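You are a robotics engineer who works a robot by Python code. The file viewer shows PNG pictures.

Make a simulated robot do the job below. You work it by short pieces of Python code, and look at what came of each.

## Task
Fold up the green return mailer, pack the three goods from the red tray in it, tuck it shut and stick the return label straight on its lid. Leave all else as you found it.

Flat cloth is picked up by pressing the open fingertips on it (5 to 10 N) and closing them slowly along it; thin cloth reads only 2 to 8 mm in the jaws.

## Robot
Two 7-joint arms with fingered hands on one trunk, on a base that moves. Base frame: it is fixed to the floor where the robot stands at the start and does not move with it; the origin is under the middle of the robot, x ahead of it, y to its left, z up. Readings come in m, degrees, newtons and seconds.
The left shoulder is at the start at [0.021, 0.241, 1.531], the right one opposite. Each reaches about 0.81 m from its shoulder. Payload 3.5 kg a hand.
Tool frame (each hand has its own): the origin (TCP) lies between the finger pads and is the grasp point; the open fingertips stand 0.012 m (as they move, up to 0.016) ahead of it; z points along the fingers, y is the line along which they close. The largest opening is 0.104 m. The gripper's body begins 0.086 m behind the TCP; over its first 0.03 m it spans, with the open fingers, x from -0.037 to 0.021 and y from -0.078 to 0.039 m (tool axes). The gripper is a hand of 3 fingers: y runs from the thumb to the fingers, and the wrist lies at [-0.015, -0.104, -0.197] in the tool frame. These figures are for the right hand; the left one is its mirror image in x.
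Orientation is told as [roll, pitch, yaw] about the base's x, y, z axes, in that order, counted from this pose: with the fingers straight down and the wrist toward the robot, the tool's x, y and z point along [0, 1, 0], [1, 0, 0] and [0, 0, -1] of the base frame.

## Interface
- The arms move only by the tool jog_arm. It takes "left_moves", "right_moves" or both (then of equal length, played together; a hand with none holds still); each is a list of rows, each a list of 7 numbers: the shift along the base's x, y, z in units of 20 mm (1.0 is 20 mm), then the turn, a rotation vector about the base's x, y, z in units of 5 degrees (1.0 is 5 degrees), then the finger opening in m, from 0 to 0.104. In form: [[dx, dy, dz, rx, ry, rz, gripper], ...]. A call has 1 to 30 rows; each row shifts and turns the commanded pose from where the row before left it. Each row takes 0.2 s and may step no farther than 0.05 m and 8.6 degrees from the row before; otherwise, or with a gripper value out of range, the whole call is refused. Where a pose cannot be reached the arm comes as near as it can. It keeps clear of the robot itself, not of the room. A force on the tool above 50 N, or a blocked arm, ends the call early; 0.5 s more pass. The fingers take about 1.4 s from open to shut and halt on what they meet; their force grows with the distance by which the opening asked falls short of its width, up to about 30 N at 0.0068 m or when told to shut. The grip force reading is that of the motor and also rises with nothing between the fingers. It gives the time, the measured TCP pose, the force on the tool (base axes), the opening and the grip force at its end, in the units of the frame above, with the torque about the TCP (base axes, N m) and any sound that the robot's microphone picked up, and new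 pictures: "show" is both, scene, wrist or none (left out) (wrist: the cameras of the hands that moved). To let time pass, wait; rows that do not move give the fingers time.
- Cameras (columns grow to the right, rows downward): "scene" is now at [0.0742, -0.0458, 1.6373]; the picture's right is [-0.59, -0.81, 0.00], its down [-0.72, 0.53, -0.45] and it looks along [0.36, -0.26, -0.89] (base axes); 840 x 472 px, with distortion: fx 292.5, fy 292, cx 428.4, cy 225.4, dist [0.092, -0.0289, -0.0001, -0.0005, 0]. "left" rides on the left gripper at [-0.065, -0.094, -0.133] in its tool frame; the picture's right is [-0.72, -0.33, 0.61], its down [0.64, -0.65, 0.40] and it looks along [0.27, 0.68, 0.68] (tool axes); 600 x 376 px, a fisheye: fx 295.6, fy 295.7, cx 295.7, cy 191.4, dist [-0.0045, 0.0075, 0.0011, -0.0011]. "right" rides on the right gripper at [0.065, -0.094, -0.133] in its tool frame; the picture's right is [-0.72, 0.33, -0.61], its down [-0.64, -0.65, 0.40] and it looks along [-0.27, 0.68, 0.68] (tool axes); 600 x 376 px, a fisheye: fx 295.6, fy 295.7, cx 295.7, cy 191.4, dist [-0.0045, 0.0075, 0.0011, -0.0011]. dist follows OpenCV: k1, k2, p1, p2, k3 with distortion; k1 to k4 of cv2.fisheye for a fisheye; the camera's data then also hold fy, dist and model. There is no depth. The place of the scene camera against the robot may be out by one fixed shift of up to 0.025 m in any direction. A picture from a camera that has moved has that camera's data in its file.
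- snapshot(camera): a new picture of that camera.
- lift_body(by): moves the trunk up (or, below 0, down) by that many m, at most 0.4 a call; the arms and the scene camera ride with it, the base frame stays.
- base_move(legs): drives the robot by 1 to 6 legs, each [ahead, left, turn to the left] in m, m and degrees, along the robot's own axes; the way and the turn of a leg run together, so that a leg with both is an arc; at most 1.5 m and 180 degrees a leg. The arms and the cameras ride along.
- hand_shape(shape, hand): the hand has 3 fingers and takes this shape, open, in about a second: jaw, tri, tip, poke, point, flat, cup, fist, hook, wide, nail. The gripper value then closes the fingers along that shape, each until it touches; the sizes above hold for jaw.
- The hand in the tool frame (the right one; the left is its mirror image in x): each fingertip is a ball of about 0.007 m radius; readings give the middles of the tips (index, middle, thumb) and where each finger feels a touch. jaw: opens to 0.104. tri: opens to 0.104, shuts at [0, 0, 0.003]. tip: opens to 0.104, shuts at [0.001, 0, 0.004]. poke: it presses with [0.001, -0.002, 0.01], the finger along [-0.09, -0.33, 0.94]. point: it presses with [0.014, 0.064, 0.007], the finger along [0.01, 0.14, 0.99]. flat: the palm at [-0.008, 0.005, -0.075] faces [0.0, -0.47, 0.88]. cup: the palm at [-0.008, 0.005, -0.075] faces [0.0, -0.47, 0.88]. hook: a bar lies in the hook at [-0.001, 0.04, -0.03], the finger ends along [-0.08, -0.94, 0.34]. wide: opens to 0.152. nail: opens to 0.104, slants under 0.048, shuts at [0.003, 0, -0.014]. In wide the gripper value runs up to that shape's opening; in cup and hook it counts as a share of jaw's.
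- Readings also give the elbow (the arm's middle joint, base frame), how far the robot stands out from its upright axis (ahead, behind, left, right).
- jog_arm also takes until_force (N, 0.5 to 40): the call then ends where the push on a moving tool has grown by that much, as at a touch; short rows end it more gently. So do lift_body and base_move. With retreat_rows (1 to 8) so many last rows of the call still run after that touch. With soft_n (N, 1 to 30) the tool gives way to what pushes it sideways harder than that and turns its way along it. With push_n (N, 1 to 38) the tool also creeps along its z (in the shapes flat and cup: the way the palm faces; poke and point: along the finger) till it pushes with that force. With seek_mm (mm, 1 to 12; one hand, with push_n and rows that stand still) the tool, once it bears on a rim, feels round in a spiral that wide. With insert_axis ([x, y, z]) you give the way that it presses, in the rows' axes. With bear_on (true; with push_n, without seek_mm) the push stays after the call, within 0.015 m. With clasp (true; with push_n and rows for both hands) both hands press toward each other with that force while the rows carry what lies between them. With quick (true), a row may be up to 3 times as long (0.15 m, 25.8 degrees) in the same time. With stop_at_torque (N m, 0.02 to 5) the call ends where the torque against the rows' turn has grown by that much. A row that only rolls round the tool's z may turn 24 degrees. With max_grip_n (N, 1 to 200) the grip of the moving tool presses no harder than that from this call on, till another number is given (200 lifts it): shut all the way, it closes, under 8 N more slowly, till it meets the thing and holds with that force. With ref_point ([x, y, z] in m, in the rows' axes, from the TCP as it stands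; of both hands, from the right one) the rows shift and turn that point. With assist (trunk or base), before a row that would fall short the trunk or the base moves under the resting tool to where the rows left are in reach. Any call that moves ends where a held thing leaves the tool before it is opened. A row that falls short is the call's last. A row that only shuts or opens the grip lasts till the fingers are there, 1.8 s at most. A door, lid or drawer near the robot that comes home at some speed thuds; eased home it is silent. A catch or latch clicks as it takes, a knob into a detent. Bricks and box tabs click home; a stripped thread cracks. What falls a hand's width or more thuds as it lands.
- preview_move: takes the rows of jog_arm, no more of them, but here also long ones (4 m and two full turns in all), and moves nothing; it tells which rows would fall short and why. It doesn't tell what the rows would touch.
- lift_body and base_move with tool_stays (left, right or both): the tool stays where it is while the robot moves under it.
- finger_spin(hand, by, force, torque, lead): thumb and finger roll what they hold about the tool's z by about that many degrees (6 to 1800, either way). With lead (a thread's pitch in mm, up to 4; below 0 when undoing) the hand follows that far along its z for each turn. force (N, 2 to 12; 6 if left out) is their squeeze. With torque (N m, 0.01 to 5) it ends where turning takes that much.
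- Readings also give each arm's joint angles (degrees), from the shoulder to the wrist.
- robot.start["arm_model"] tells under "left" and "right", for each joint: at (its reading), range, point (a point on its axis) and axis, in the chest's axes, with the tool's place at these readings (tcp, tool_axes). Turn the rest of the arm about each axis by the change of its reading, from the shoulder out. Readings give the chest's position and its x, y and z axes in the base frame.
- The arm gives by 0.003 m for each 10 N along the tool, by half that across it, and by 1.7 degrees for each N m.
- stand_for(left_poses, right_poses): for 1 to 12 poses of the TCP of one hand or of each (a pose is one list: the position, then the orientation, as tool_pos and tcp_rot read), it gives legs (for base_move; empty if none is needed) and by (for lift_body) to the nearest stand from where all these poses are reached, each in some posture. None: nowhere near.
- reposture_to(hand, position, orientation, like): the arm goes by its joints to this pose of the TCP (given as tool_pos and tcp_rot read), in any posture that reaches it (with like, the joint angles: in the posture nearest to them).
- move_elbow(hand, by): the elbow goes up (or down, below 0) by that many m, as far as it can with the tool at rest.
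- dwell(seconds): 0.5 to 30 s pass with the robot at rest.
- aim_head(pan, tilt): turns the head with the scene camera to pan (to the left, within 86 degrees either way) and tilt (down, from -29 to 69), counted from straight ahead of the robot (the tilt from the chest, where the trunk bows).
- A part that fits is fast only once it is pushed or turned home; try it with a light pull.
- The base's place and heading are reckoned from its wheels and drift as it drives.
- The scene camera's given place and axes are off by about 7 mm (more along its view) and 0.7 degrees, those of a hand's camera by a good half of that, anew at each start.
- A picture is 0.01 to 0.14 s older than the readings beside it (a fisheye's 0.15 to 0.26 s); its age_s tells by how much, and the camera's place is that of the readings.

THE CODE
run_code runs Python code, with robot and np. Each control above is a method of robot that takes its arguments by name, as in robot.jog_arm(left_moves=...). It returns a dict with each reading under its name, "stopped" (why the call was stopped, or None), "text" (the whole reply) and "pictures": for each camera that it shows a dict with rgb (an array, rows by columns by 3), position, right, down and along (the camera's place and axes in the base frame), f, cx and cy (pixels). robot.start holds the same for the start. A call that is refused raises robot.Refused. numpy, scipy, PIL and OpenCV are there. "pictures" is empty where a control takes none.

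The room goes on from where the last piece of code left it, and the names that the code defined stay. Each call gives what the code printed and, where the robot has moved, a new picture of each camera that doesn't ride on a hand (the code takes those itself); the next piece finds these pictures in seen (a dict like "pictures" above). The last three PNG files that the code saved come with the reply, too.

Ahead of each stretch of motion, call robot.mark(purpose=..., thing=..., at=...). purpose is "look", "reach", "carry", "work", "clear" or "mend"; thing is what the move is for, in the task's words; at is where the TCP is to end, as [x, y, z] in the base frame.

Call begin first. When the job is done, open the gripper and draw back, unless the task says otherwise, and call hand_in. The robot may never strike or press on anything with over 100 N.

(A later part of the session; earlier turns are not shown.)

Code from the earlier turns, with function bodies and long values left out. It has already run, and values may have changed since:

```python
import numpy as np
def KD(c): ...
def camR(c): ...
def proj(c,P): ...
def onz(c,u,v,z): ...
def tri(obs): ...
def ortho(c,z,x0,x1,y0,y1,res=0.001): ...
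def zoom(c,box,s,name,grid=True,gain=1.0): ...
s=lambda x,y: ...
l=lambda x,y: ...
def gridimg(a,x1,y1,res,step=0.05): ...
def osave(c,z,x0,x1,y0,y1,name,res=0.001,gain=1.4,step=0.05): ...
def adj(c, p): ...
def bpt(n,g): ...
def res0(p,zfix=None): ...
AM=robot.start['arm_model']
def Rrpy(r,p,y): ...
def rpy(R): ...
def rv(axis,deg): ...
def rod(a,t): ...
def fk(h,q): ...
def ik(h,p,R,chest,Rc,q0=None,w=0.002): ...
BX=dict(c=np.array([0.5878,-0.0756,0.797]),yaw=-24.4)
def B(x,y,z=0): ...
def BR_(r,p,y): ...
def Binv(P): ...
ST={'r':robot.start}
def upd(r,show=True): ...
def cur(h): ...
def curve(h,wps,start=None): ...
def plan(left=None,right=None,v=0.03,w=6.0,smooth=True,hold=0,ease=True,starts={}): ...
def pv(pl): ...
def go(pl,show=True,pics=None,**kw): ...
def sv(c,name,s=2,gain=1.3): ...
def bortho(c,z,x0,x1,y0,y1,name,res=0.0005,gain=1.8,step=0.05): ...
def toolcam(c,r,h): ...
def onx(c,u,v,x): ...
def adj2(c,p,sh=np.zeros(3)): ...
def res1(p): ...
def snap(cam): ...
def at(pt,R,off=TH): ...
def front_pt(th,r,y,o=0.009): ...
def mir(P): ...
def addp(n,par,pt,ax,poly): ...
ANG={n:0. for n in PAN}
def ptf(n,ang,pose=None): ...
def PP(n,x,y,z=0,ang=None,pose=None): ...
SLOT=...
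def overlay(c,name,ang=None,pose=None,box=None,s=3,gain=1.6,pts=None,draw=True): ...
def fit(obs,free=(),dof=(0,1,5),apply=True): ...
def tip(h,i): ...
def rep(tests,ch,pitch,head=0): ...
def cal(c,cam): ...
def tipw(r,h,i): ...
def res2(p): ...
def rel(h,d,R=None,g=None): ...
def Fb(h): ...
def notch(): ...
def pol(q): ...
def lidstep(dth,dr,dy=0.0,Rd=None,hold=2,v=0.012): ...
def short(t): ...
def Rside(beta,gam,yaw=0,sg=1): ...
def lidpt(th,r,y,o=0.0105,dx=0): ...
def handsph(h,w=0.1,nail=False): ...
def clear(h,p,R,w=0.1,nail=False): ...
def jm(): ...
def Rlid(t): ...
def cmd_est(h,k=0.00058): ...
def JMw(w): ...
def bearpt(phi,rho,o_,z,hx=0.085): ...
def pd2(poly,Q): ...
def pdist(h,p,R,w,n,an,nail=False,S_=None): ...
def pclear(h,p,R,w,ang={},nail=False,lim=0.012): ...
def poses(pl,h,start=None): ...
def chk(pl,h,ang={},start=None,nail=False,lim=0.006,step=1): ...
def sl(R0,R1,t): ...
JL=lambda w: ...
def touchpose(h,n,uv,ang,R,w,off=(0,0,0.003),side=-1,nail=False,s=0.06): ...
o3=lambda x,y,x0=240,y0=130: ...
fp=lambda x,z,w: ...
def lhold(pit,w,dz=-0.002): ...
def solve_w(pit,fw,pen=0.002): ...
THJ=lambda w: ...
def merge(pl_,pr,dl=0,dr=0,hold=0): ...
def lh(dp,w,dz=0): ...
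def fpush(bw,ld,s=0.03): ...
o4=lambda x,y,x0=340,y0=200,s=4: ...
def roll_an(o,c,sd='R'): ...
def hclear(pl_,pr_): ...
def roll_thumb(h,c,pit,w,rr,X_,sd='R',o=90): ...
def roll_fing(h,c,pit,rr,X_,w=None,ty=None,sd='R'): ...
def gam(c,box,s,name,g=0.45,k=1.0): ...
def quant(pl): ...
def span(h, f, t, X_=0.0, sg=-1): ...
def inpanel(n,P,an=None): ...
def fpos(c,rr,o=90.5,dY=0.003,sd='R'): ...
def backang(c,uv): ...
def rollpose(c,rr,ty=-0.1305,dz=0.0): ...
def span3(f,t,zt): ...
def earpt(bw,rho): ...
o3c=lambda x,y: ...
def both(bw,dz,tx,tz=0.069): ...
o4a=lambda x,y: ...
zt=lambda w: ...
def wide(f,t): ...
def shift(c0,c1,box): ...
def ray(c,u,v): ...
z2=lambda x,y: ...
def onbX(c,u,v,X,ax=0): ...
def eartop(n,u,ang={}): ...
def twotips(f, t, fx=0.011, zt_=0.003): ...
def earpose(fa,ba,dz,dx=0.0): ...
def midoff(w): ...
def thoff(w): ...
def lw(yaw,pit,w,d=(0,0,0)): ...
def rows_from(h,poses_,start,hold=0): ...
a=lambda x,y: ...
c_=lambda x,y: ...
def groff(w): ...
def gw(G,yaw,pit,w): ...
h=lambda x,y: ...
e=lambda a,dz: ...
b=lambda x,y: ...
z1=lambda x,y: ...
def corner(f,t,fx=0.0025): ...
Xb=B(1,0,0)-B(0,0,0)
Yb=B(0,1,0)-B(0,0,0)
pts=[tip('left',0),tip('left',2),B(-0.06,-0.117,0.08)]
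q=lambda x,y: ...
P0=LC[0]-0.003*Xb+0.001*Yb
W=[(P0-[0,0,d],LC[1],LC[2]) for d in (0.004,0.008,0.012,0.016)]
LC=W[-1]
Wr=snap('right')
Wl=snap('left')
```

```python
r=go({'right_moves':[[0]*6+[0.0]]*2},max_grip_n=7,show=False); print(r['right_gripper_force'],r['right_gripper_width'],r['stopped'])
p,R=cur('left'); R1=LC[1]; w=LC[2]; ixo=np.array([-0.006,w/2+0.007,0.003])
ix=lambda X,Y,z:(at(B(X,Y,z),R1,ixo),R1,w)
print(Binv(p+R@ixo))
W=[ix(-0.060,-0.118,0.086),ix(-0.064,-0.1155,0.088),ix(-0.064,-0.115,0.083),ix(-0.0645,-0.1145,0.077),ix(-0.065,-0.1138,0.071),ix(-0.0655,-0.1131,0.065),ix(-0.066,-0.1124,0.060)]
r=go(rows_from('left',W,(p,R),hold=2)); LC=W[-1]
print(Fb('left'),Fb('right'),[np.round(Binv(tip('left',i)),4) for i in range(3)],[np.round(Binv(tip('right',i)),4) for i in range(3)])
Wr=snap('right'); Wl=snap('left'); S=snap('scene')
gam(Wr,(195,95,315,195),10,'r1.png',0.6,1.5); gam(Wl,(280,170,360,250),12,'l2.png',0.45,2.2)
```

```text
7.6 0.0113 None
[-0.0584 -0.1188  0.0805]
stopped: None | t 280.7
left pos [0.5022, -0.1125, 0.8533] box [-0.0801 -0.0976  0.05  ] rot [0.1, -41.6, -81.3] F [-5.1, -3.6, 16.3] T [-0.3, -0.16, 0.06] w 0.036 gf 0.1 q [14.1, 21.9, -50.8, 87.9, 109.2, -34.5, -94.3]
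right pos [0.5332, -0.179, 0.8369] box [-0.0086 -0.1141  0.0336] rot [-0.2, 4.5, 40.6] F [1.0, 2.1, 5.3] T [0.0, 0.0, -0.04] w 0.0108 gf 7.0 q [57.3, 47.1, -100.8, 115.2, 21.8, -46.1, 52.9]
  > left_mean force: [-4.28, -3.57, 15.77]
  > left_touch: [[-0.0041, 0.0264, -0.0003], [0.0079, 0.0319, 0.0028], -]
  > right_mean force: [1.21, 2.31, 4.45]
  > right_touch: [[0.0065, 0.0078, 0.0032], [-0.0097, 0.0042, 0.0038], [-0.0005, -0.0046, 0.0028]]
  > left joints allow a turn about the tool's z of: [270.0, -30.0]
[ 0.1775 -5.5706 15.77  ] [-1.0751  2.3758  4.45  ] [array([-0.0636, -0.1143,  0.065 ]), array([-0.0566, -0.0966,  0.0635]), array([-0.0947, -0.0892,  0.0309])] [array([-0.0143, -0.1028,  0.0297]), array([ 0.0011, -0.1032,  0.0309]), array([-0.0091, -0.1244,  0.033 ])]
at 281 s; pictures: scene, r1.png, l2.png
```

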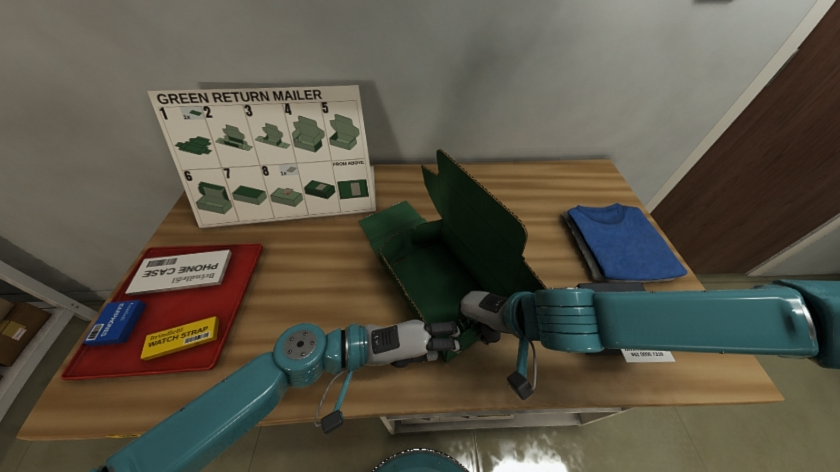

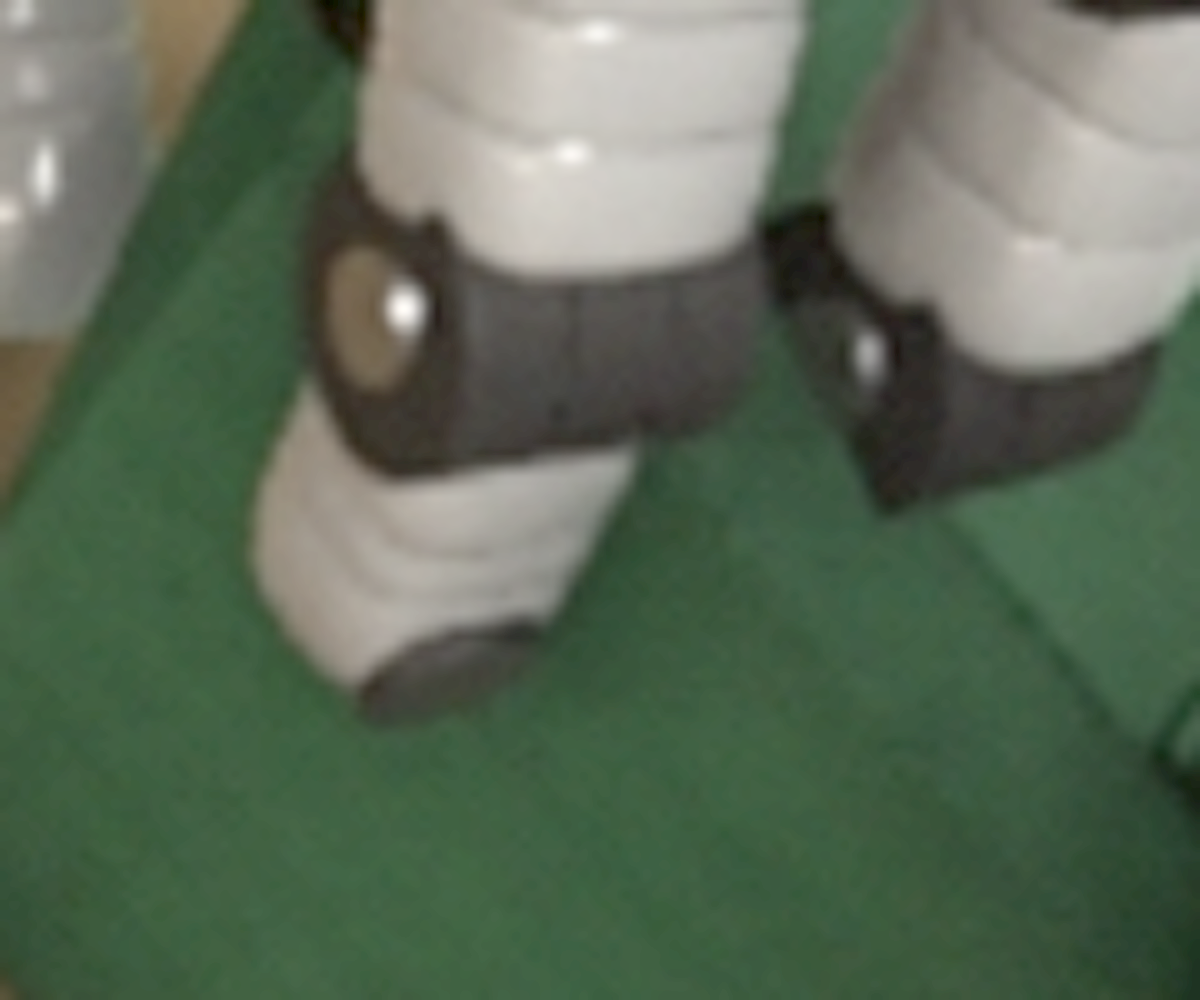

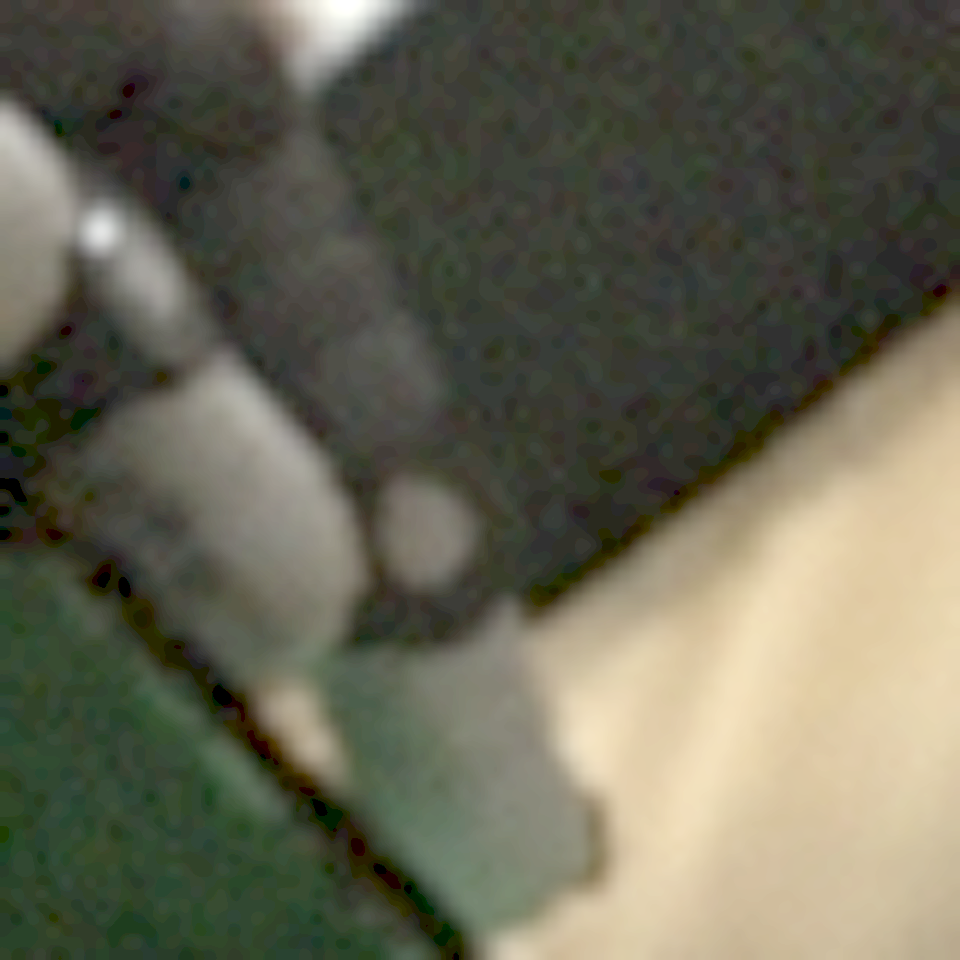

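```python
overlay(Wr,'r.png',s=2,gain=1.8,draw=False)
overlay(Wl,'l.png',s=2,gain=2.2,draw=False)
overlay(S,'s.png',box=(280,140,600,420),s=4,gain=2.2,draw=False)
```

```text
at 281 s; pictures: r.png, l.png, s.png
```

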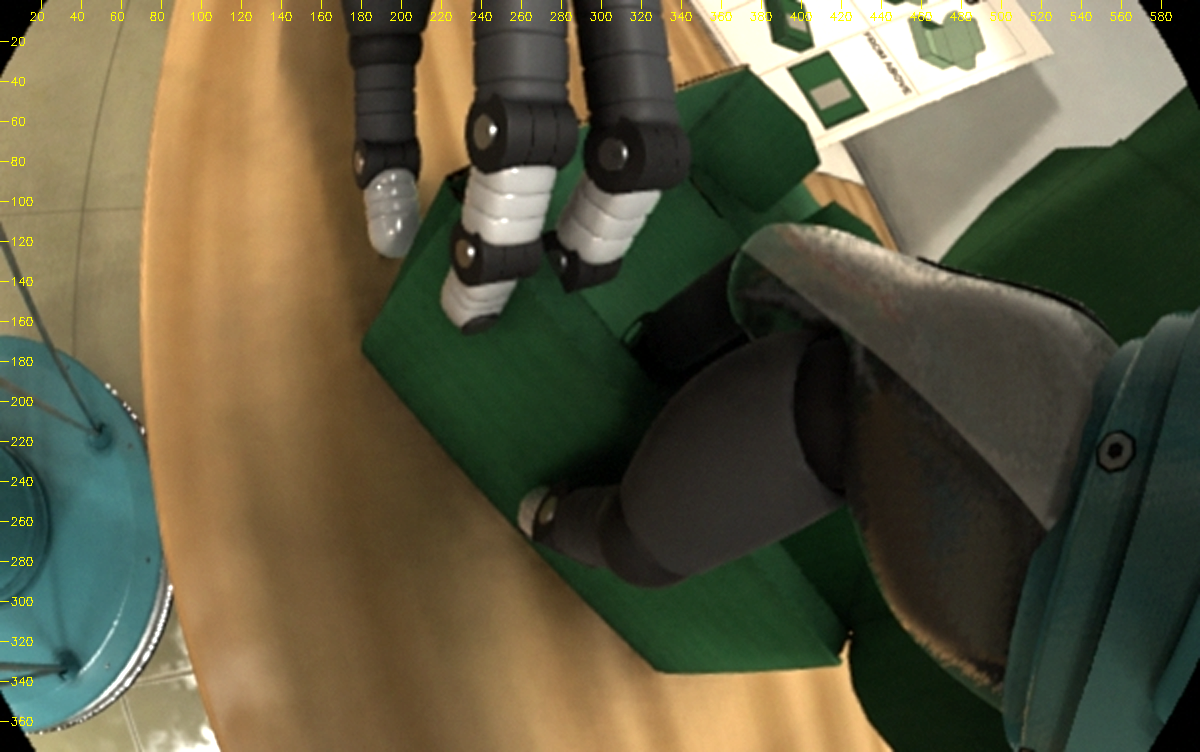

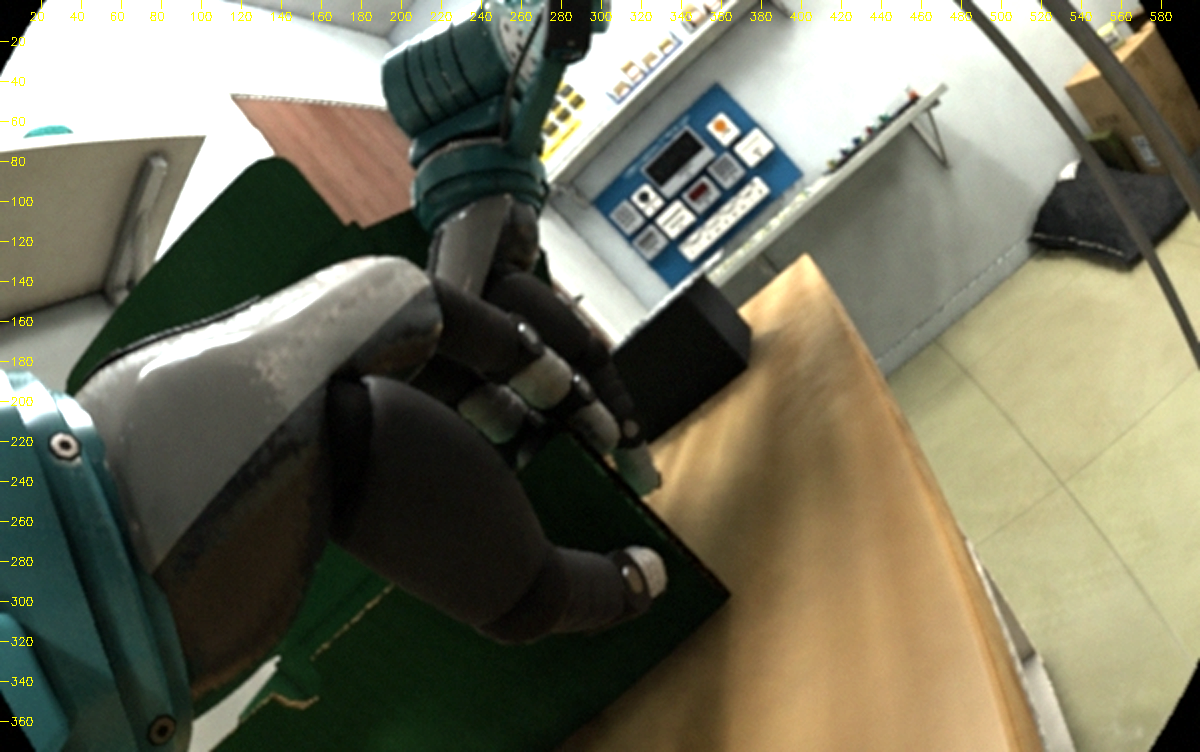

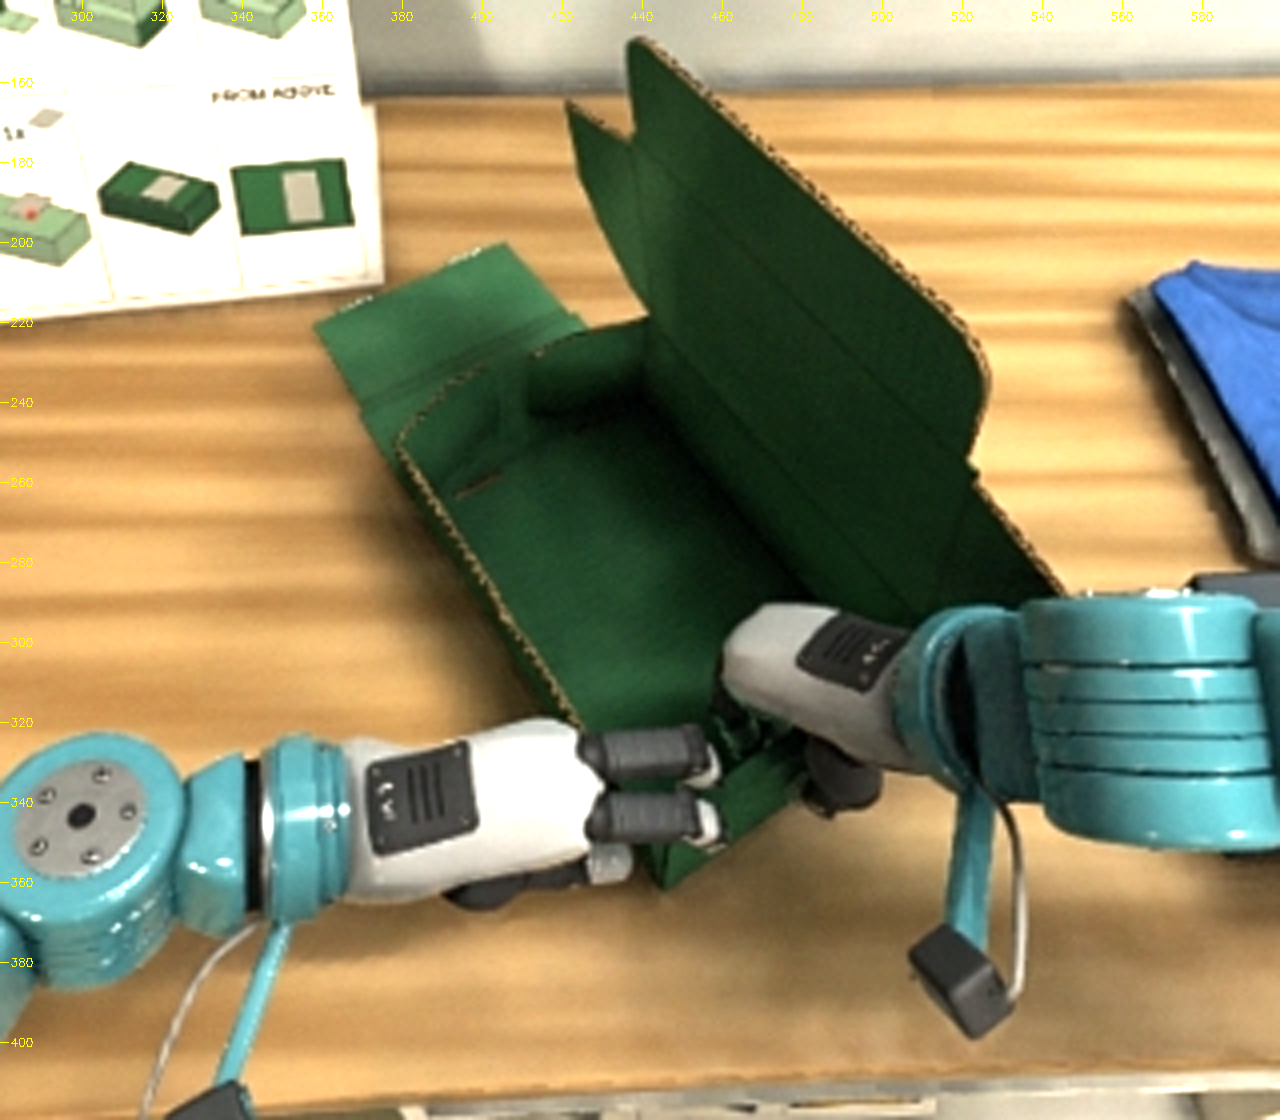

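```python
c2=lambda x,y:o4(x,y,280,140,4)
PVt=B(-0.008,-0.117,0); BX['c']=PVt+rv([0,0,1],-9)@(BX['c']-PVt); BX['yaw']-=9
fit([(Wr,('outR',-0.079,-0.1215),*h(364,346)),(Wr,('outR',0.079,-0.1215),*h(659,669)),(Wr,'obR',*h(838,662)),(Wr,'fwR',*h(455,183)),(Wr,'fwL',*h(748,68)),(Wr,'efL',*h(820,160)),(Wr,'ef0L',*h(760,213)),(Wr,'sfL',*h(707,197)),(Wr,'ftL',*h(1057,150)),(Wr,'ebL',*h(835,202)),(S,'ibL',*c2(505,242)),(S,'ifL',*c2(314,327)),(S,'sfL',*c2(478,484)),(S,'ftL',*c2(567,101)),(S,'FR',*c2(664,888)),(S,'fwL',*c2(400,445)),(S,'bwL',*c2(645,318)),(Wl,'FR',*h(727,594))],free=['beL','feL','front','back','lid','outR'])
print([np.round(Binv(tip('left',i)),4) for i in range(3)],[np.round(Binv(tip('right',i)),4) for i in range(3)])
overlay(Wr,'r.png',s=2,gain=1.8); gam(Wr,(370,260,460,345),11,'r2.png',0.6,1.8)
print(SLOT)
```

```text
pose [-0.0029  0.0031  0.      0.      0.      0.1848] {'beL': np.float64(63.1), 'feL': np.float64(67.7), 'front': np.float64(85.4), 'back': np.float64(93.7), 'lid': np.float64(3.1), 'outR': np.float64(90.4)}
res [[-0.7, -0.5], [3.3, 1.6], [5.3, 0.3], [0.4, -0.8], [2.6, -2.3], [0.2, 0.7], [-0.5, -0.7], [-0.5, -0.1], [0.8, -0.4], [0.0, -0.2], [0.2, 0.5], [0.2, 0.1], [0.9, 0.4], [0.3, 0.7], [-0.2, 0.6], [-0.9, -1.6], [-0.1, -0.2], [0.2, -0.0]]
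{'c': array([ 0.6388, -0.1274,  0.8033]), 'yaw': np.float64(-60.80794336460645)}
[array([-0.0608, -0.1259,  0.065 ]), array([-0.0566, -0.1073,  0.0635]), array([-0.0954, -0.1059,  0.0309])] [array([-0.0138, -0.1071,  0.0297]), array([ 0.0015, -0.105 ,  0.0309]), array([-0.0054, -0.1276,  0.033 ])]
[[(0.025, 0.1125), (0.057, 0.1125), (0.057, 0.1185), (0.025, 0.1185)], [(-0.057, 0.1125), (-0.025, 0.1125), (-0.025, 0.1185), (-0.057, 0.1185)], [(0.025, -0.1125), (0.057, -0.1125), (0.057, -0.1185), (0.025, -0.1185)], [(-0.057, -0.1125), (-0.025, -0.1125), (-0.025, -0.1185), (-0.057, -0.1185)]]
at 281 s; pictures: r.png, r2.png
```

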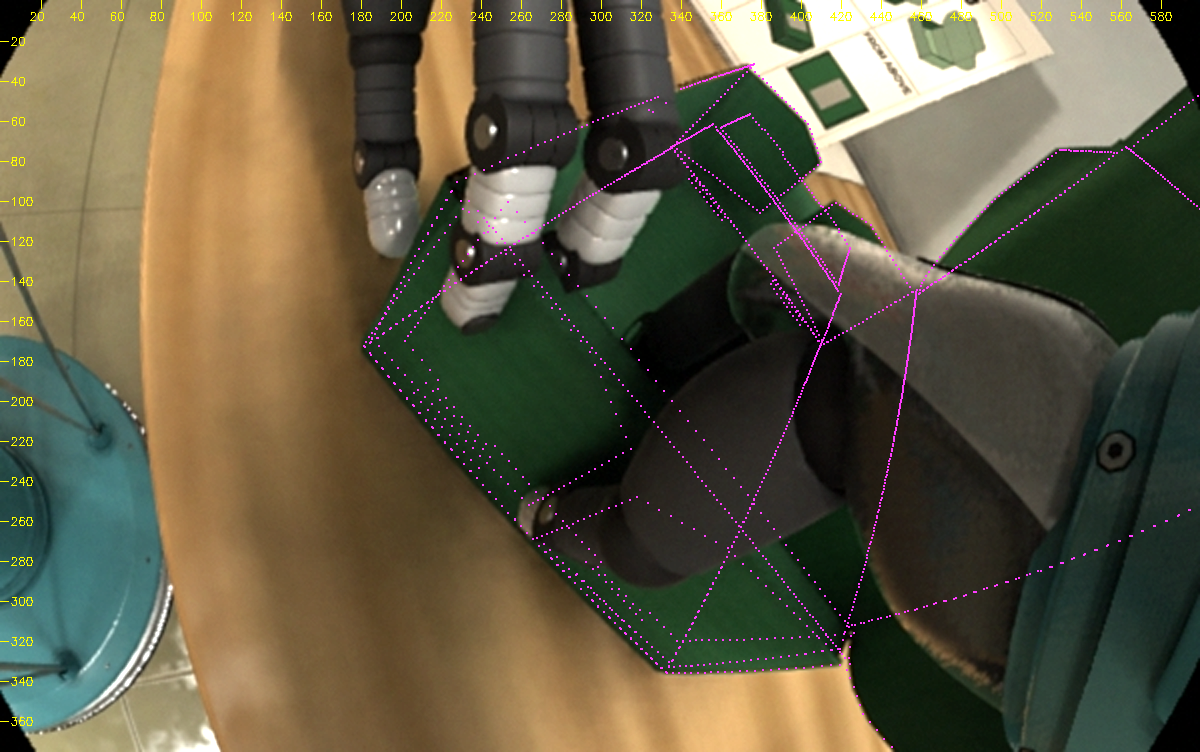

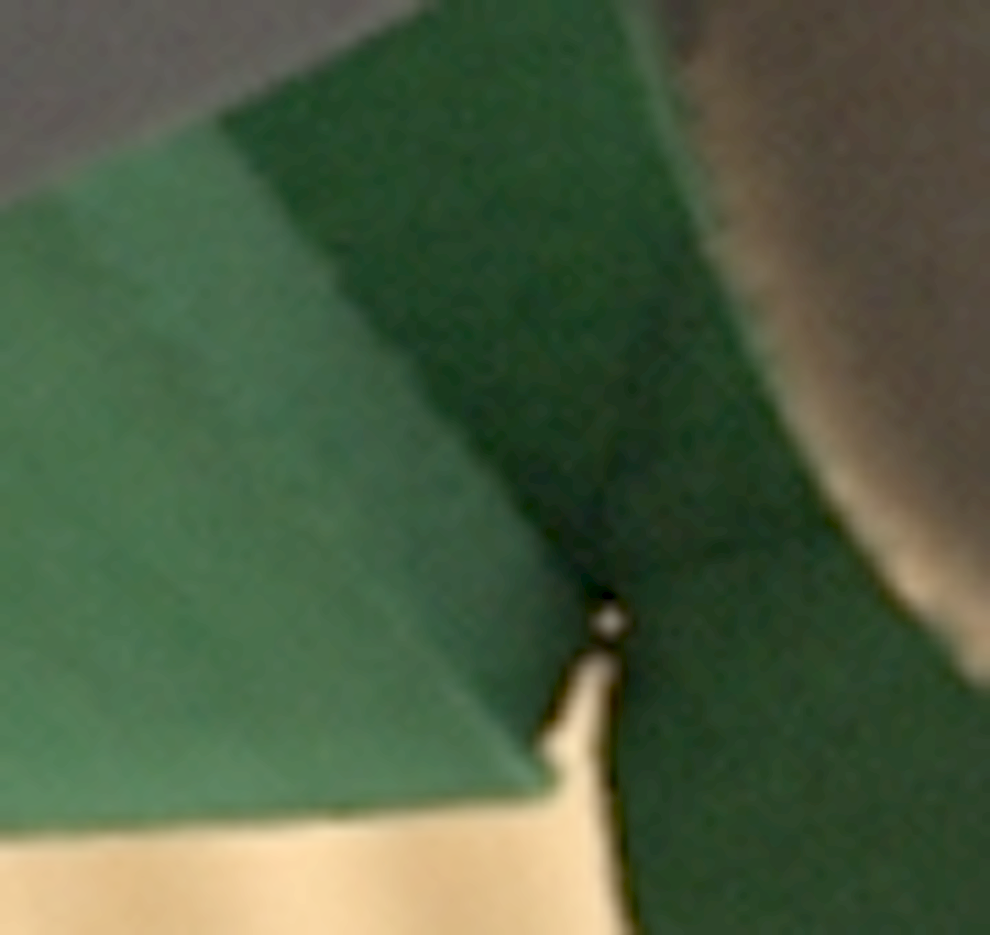

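```python
ANG.update(back=91.5,lid=5)
CH=np.array(ST['r']['chest position'])
BX0=dict(BX)
def withbox(c,yaw,f):
    old=dict(BX); BX.update(c=np.array([c[0],c[1],0.8033]),yaw=yaw)
    try: return f()
    finally: BX.update(old)
def rolled(th,X=0.0,z=0.03,Y=-0.116,sg=-1,pit=0):
    Yb=B(0,1,0)-B(0,0,0); return (B(X,Y,z),rv(Yb,-th)@BR_(0,pit,-90*sg))
for th in (0,20,30,35,40,45):
    p,R=rolled(th); print(th,pclear('right',p,R,0.008,{'front':90},lim=0.008))
```

```text
0 {'feR': (0.0001, 40), 'beR': (-0.0004, 40), 'outR': (-0.0048, 40), 'inR': (-0.0023, 60)}
20 {'feR': (0.0007, 40), 'beR': (-0.0009, 40), 'outR': (-0.0048, 40), 'inR': (-0.0024, 50)}
30 {'feR': (0.0009, 40), 'beR': (-0.0011, 40), 'outR': (-0.0048, 40), 'inR': (-0.0024, 50)}
35 {'feR': (0.001, 40), 'beR': (-0.0011, 40), 'outR': (-0.0048, 40), 'inR': (-0.0024, 50)}
40 {'feR': (0.001, 39), 'beR': (-0.0012, 40), 'outR': (-0.0048, 40), 'topR': (0.0048, 17), 'inR': (-0.0024, 50)}
45 {'front': (0.0023, 17), 'feR': (0.0009, 39), 'beR': (-0.0013, 40), 'outR': (-0.0048, 40), 'topR': (-0.0003, 16), 'inR': (-0.0024, 50)}
at 281 s; pictures: none, as the robot has not moved
```

```python
for th,z in ((30,0.02),(35,0.02),(38,0.02),(40,0.02)):
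    p,R=rolled(th,z=z); print(th,pclear('right',p,R,0.008,{'front':90},lim=0.008))
q_r=ST['r']['right_joint angles']; q_l=[27,16,-50,97,23,-74,10]
Rc=rv([0,1,0],3.8)
for c,yaw in (((0.61,-0.12),-50),((0.59,-0.11),-35),((0.58,-0.09),-20),((0.56,-0.07),0),((0.56,-0.05),15)):
    print(c,yaw)
    for nm,h_,f,q0 in (('R pinch','right',lambda:rolled(0,z=0.03),q_r),('R rolled','right',lambda:rolled(37,z=0.02),q_r),('L front','left',lambda:(B(-0.08,0.03,0.04),BR_(0,0,0)),q_l),('L side','left',lambda:rolled(0,Y=0.116,sg=1),q_l),('L side rolled','left',lambda:rolled(37,z=0.02,Y=0.116,sg=1),q_l)):
        P,R=withbox(c,yaw,f); q,e_,er,pts=ik(h_,P,R,CH,Rc,q0); print('    ',nm,np.round(P,3),np.round(q),round(e_,3),round(er,1),'elb',np.round(pts[3],2))
print(AM['right']['range'])
```

```text
30 {'base': (0.0074, 50), 'feR': (0.0009, 40), 'beR': (-0.0009, 40), 'outR': (-0.0049, 40), 'topR': (0.0047, 17), 'inR': (-0.0026, 50), 'table': 0.01}
35 {'base': (0.0071, 50), 'feR': (0.001, 40), 'beR': (-0.001, 40), 'outR': (-0.0049, 40), 'topR': (0.0017, 17), 'inR': (-0.0027, 50), 'table': 0.009}
38 {'base': (0.0069, 50), 'front': (0.0067, 17), 'feR': (0.001, 39), 'beR': (-0.001, 40), 'outR': (-0.0049, 40), 'topR': (-0.0017, 16), 'inR': (-0.0027, 50), 'table': 0.009}
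40 {'base': (0.0068, 50), 'front': (0.0036, 17), 'feR': (0.001, 39), 'beR': (-0.0011, 40), 'outR': (-0.0049, 40), 'topR': (-0.004, 16), 'inR': (-0.0027, 50), 'table': 0.009}
(0.61, -0.12) -50
     R pinch [ 0.521 -0.195  0.833] [ 52.  52. -99. 118.  12. -42.  56.] 0.0 0.0 elb [ 0.37 -0.51  1.15]
     R rolled [ 0.521 -0.195  0.823] [  47.   34. -109.  116.  -18.  -85.   56.] 0.0 0.0 elb [ 0.4  -0.44  1.09]
     L front [ 0.582 -0.039  0.843] [ 25.  18. -51.  99.  26. -61.   3.] 0.0 0.0 elb [0.34 0.26 1.03]
     L side [ 0.699 -0.045  0.833] [  65.  -11.  -59.   11.   81.  -79. -125.] 0.03 9.5 elb [0.49 0.11 1.17]
     L side rolled [ 0.699 -0.045  0.823] [  53.   -5.  -22.   21.   67.  -75. -157.] 0.0 0.0 elb [0.47 0.15 1.12]
(0.59, -0.11) -35
     R pinch [ 0.523 -0.205  0.833] [  64.   53. -110.  114.   25.  -27.   39.] 0.0 0.0 elb [ 0.39 -0.52  1.18]
     R rolled [ 0.523 -0.205  0.823] [  47.   44. -110.  119.  -24.  -67.   48.] 0.0 0.0 elb [ 0.38 -0.48  1.12]
     L front [ 0.542 -0.04   0.843] [ 15.  16. -51. 109.   7. -68.  21.] 0.0 0.0 elb [0.3  0.25 1.01]
     L side [ 0.657 -0.015  0.833] [  61.  -10.  -29.   13.   55.  -84. -117.] 0.001 0.3 elb [0.48 0.13 1.15]
     L side rolled [ 0.657 -0.015  0.823] [  36.   19.  -49.   69.   84.  -56. -123.] 0.0 0.0 elb [0.39 0.27 1.06]
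(0.58, -0.09) -20
     R pinch [ 0.54  -0.199  0.833] [  86.   41. -137.  106.   28.   -8.   42.] 0.0 0.0 elb [ 0.46 -0.48  1.24]
     R rolled [ 0.54  -0.199  0.823] [  50.   48. -109.  116.  -24.  -48.   40.] 0.0 0.0 elb [ 0.37 -0.5   1.13]
     L front [ 0.515 -0.034  0.843] [  7.  13. -51. 114. -10. -74.  35.] 0.0 0.0 elb [0.26 0.24 1.  ]
     L side [0.62  0.019 0.833] [ 40.  11. -38.  63.  66. -84. -85.] 0.0 0.0 elb [0.42 0.23 1.06]
     L side rolled [0.62  0.019 0.823] [ 25.  30. -50.  90.  71. -42. -99.] 0.0 0.0 elb [0.34 0.32 1.05]
(0.56, -0.07) 0
     R pinch [ 0.56  -0.186  0.833] [ 49.  44. -79.  93.  88. -46. -55.] 0.0 0.0 elb [ 0.4  -0.48  1.13]
     R rolled [ 0.56  -0.186  0.823] [  55.   50. -108.  110.  -18.  -22.   26.] 0.0 0.0 elb [ 0.38 -0.51  1.15]
     L front [ 0.48  -0.04   0.843] [  2.   8. -57. 114. -28. -85.  55.] 0.0 0.0 elb [0.23 0.21 0.99]
     L side [0.56  0.046 0.833] [ 26.  27. -42.  93.  65. -70. -57.] 0.0 0.0 elb [0.35 0.31 1.04]
     L side rolled [0.56  0.046 0.823] [ 28.  44. -73. 109.  14. -28. -23.] 0.0 0.0 elb [0.33 0.38 1.08]
(0.56, -0.05) 15
     R pinch [ 0.59  -0.162  0.833] [ 53.  32. -76.  78.  95. -59. -75.] 0.0 0.0 elb [ 0.43 -0.43  1.12]
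     R rolled [ 0.59  -0.162  0.823] [  66.   44. -116.   99.  -11.   -4.   20.] 0.0 0.0 elb [ 0.43 -0.48  1.17]
     L front [ 0.475 -0.042  0.843] [  2.   3. -59. 110. -35. -94.  68.] 0.0 0.0 elb [0.23 0.18 0.99]
     L side [0.53  0.062 0.833] [ 20.  37. -47. 106.  57. -58. -35.] 0.0 0.0 elb [0.31 0.36 1.06]
     L side rolled [0.53  0.062 0.823] [ 11.  42. -62. 116.  -8. -39.  -7.] 0.0 0.0 elb [0.27 0.37 1.06]
[[-66.0, 170.0], [-23.0, 147.0], [-147.0, 147.0], [2.0, 144.0], [-164.0, 164.0], [-115.0, 115.0], [-172.0, 172.0]]
at 281 s; pictures: none, as the robot has not moved
```

```python
P,R=rolled(37,z=0.02); print(np.round(ik('right',P,R,CH,Rc,q_r)[0]))
p,R=cur('left'); RP=BR_(0,-5,0); fw=np.radians(85.4)
pin=B(-0.0785-0.047*np.cos(fw)-0.001,0.025,0.047*np.sin(fw)); print(Binv(p),Binv(LC[0]),rpy(R)[2]-BX['yaw'])
Xb=B(1,0,0)-B(0,0,0); Yb=B(0,1,0)-B(0,0,0)
W=[(p+[0,0,0.004],R,0.034),(p+[0,0,0.026]-0.002*Xb,R,0.036),(B(-0.086,-0.07,0.092),sl(R,RP,0.3),0.042),(B(-0.084,0.0,0.075),sl(R,RP,0.85),0.042),(pin+[0,0,0.004],RP,0.028),(pin,RP,0.012),(pin,RP,0.0)]
pl=quant(plan(left=W,v=[0.008,0.012,0.022,0.03,0.015,0.004,0.003],w=7,starts={'left':LC},hold=2)); pv(pl)
print(np.round([x[6] for x in pl['left_moves']],3)); chk(pl,'left',start=LC,lim=0.003)
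pr=(*cur('right'),0.008); print(min(hclear(q,pr) for q in poses(pl,'left',LC)))
```

```text
[  48.   27. -108.  110.  -11.  -93.   62.]
[-0.0796 -0.112   0.05  ] [-0.0802 -0.1118  0.0465] -20.492056635393546
15 rows: every row is in reach
left fingertips at the last pose, as now bent (base frame): [[0.627, -0.065, 0.843], [0.642, -0.054, 0.844], [0.608, -0.017, 0.84]]
[0.034 0.034 0.034 0.041 0.041 0.041 0.041 0.041 0.041 0.035 0.029 0.015
 0.    0.    0.   ]
   0 [-0.08  -0.112  0.05 ] 0.034 {'feR': (-0.0053, 49), 'outR': (-0.0073, 49), 'topR': (-0.0032, 49), 'inR': (-0.0049, 60)}
   1 [-0.08  -0.112  0.06 ] 0.034 {'front': (0.003, 40), 'feR': (-0.0038, 50), 'outR': (-0.0058, 50), 'topR': (-0.0027, 49), 'inR': (-0.0047, 60)}
   2 [-0.081 -0.112  0.072] 0.034 {'outR': (0.0016, 50), 'topR': (-0.0001, 50), 'inR': (0.0001, 60)}
   12 [-0.083  0.025  0.047] 0.0 {'front': (-0.0025, 40)}
   13 [-0.083  0.025  0.047] 0.0 {'front': (-0.0025, 40)}
   14 [-0.083  0.025  0.047] 0.0 {'front': (-0.0025, 40)}
0.021
at 281 s; pictures: scene
```

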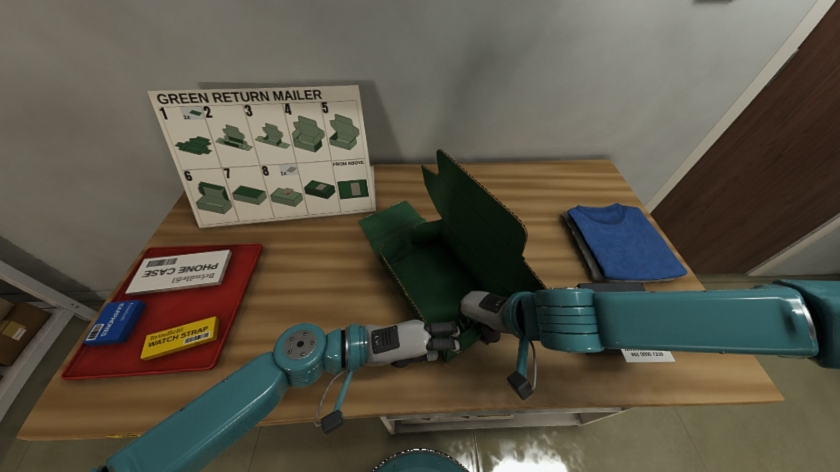

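```python
W=W[:4]+[(pin,RP,0.034)]
pl=quant(plan(left=W,v=[0.008,0.012,0.022,0.03,0.015],w=7,starts={'left':LC},hold=1))
robot.mark(purpose='reach',thing='front wall of the green mailer',at=list(map(float,pin)))
r=go(pl); LC=W[-1]
print(Fb('left'),Fb('right'),[np.round(Binv(tip('left',i)),4) for i in range(3)],[np.round(Binv(tip('right',i)),4) for i in range(3)])
Wr=snap('right'); Wl=snap('left'); S=snap('scene')
overlay(Wr,'r.png',s=2,gain=1.8); overlay(Wl,'l.png',s=2,gain=2.2); gam(Wl,(380,0,580,130),6,'l2.png',0.45,2.2)
```

```text
stopped: None | t 283.8
left pos [0.6184, -0.0473, 0.8606] box [-0.0799  0.0213  0.0573] rot [-0.2, -8.1, -62.7] F [-16.8, 1.3, 28.1] T [-1.38, -0.66, -1.25] w 0.0449 gf 0.0 q [37.2, 23.9, -60.4, 91.3, 49.8, -45.4, -13.2]
right pos [0.5334, -0.1814, 0.8321] box [-0.0043 -0.1183  0.0288] rot [-0.7, 4.8, 40.1] F [9.8, 0.6, -0.9] T [-0.07, -0.03, -0.15] w 0.0107 gf 6.8 q [57.0, 46.9, -100.9, 114.2, 21.4, -46.2, 53.0]
  > left_touch: [[-0.0101, 0.0303, -0.0126], [0.0074, 0.0437, 0.0063], -]
  > right_touch: [[0.0071, 0.0179, 0.0055], [-0.0068, 0.0051, 0.0038], [0.0005, -0.0023, 0.0009]]
  > left joints allow a turn about the tool's z of: [90.0, -80.0]
[ -9.3289 -14.0322  28.1   ] [ 4.256   8.8479 -0.9   ] [array([-0.067 ,  0.0154,  0.0563]), array([-0.0322,  0.0266,  0.0577]), array([-0.1045,  0.0223,  0.0507])] [array([-0.0136, -0.0988,  0.0212]), array([ 0.0047, -0.1065,  0.0248]), array([-0.0071, -0.1262,  0.027 ])]
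at 285 s; pictures: scene, r.png, l.png, l2.png
```

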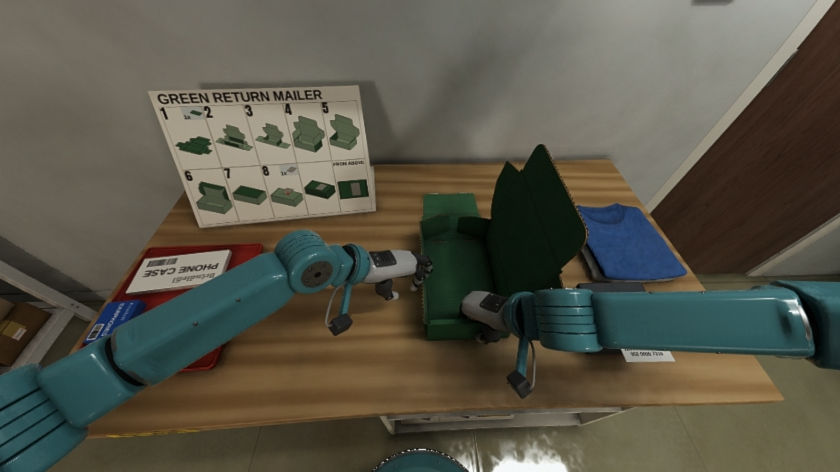

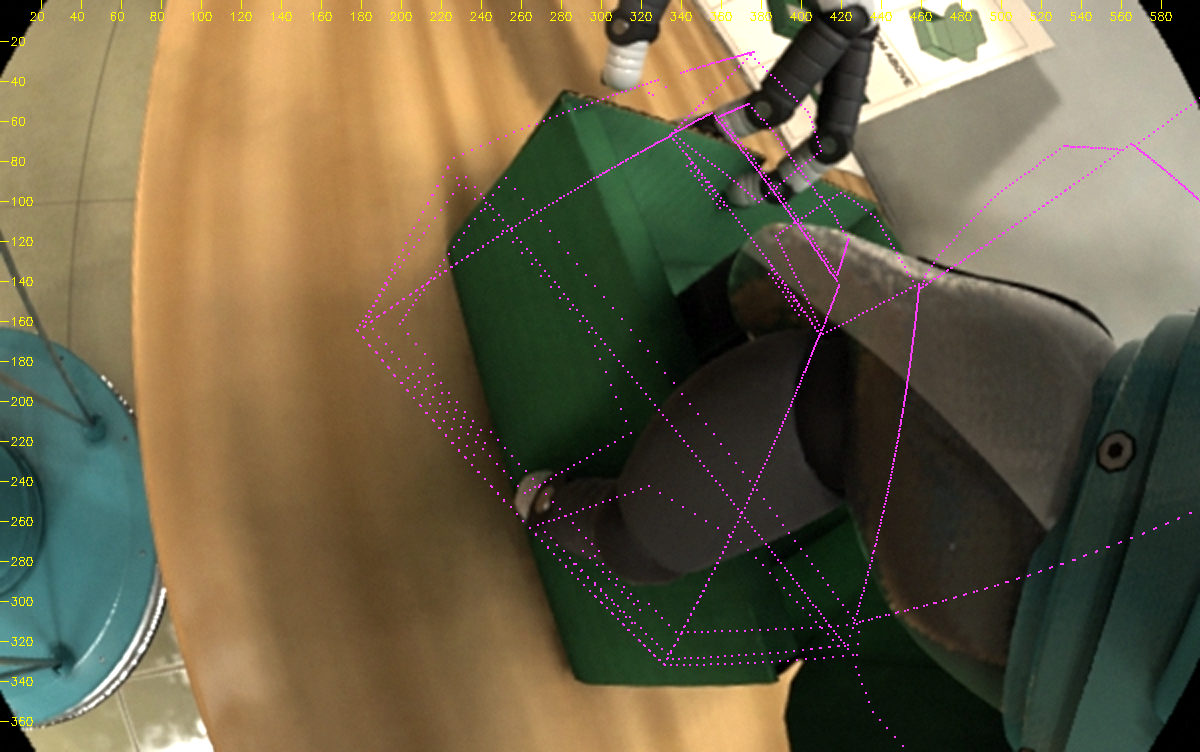

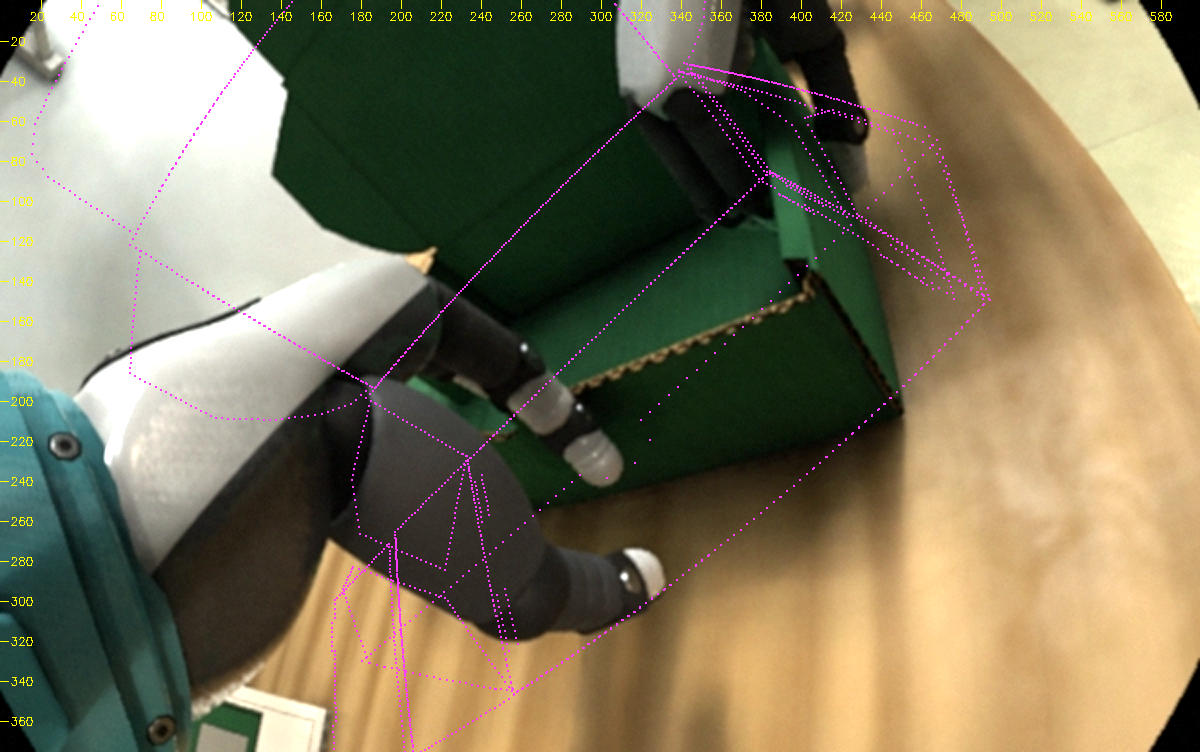

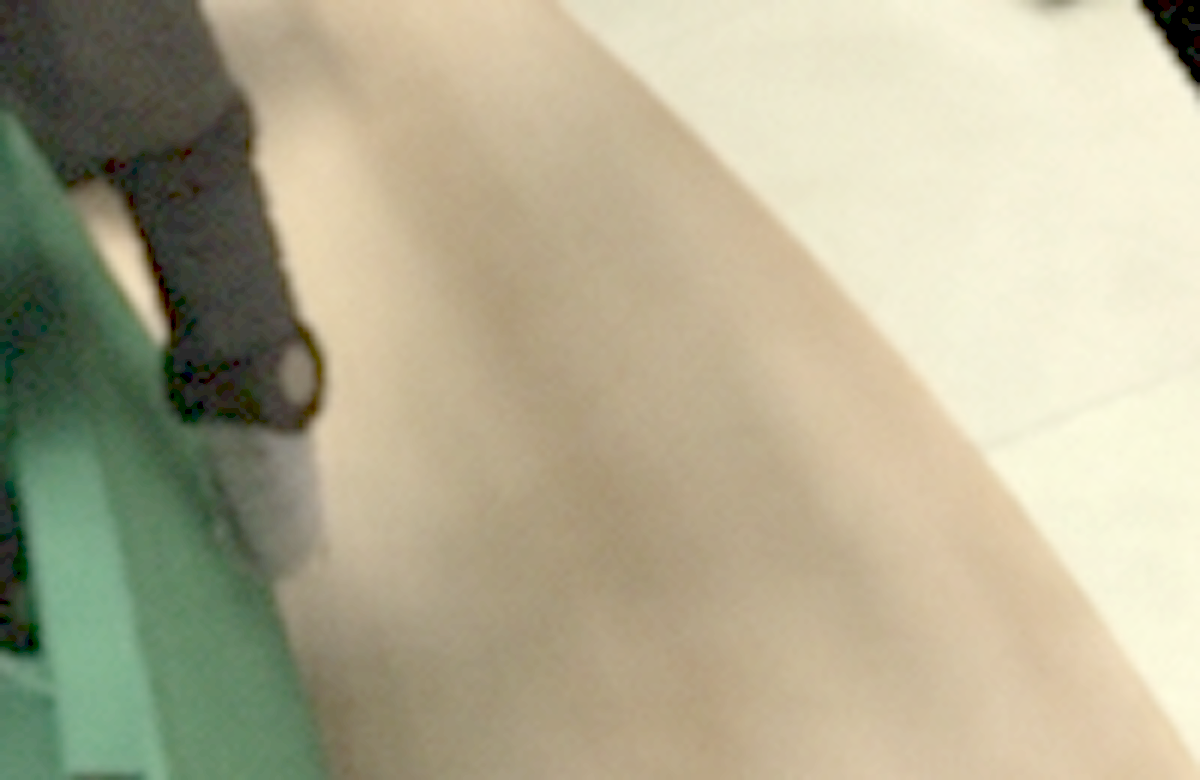

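```python
r=upd(robot.dwell(seconds=0.5))
Wr=snap('right'); Wl=snap('left'); S=snap('scene')
overlay(S,'s.png',box=(380,130,620,370),s=5,gain=2.2,draw=False); overlay(Wr,'r.png',s=2,gain=1.8,draw=False); overlay(Wl,'l.png',s=2,gain=2.2,draw=False)
```

```text
stopped: None | t 287.7
left pos [0.6181, -0.0472, 0.8602] box [-0.0801  0.0211  0.0569] rot [-0.6, -8.3, -63.6] F [-15.7, 0.7, 27.4] T [-1.56, -0.41, -1.54] w 0.0474 gf 0.1 q [37.5, 24.0, -60.6, 90.9, 51.5, -45.2, -14.7]
right pos [0.5345, -0.1833, 0.8313] box [-0.0021 -0.1183  0.028 ] rot [-0.9, 4.8, 40.1] F [10.6, -0.7, -1.8] T [-0.07, -0.01, -0.16] w 0.0116 gf 7.0 q [57.0, 46.9, -100.8, 114.2, 21.4, -46.3, 53.0]
  > left_mean force: [-16.14, 1.46, 26.83]
  > left_touch: [[-0.0102, 0.0321, -0.0127], [0.0092, 0.0459, 0.005], -]
  > right_mean force: [9.93, -0.68, -1.24]
  > right_touch: [[0.0076, 0.0168, 0.006], [-0.0066, 0.005, 0.003], [-0.0004, -0.0017, 0.0004]]
at 289 s; pictures: scene, s.png, r.png, l.png
```

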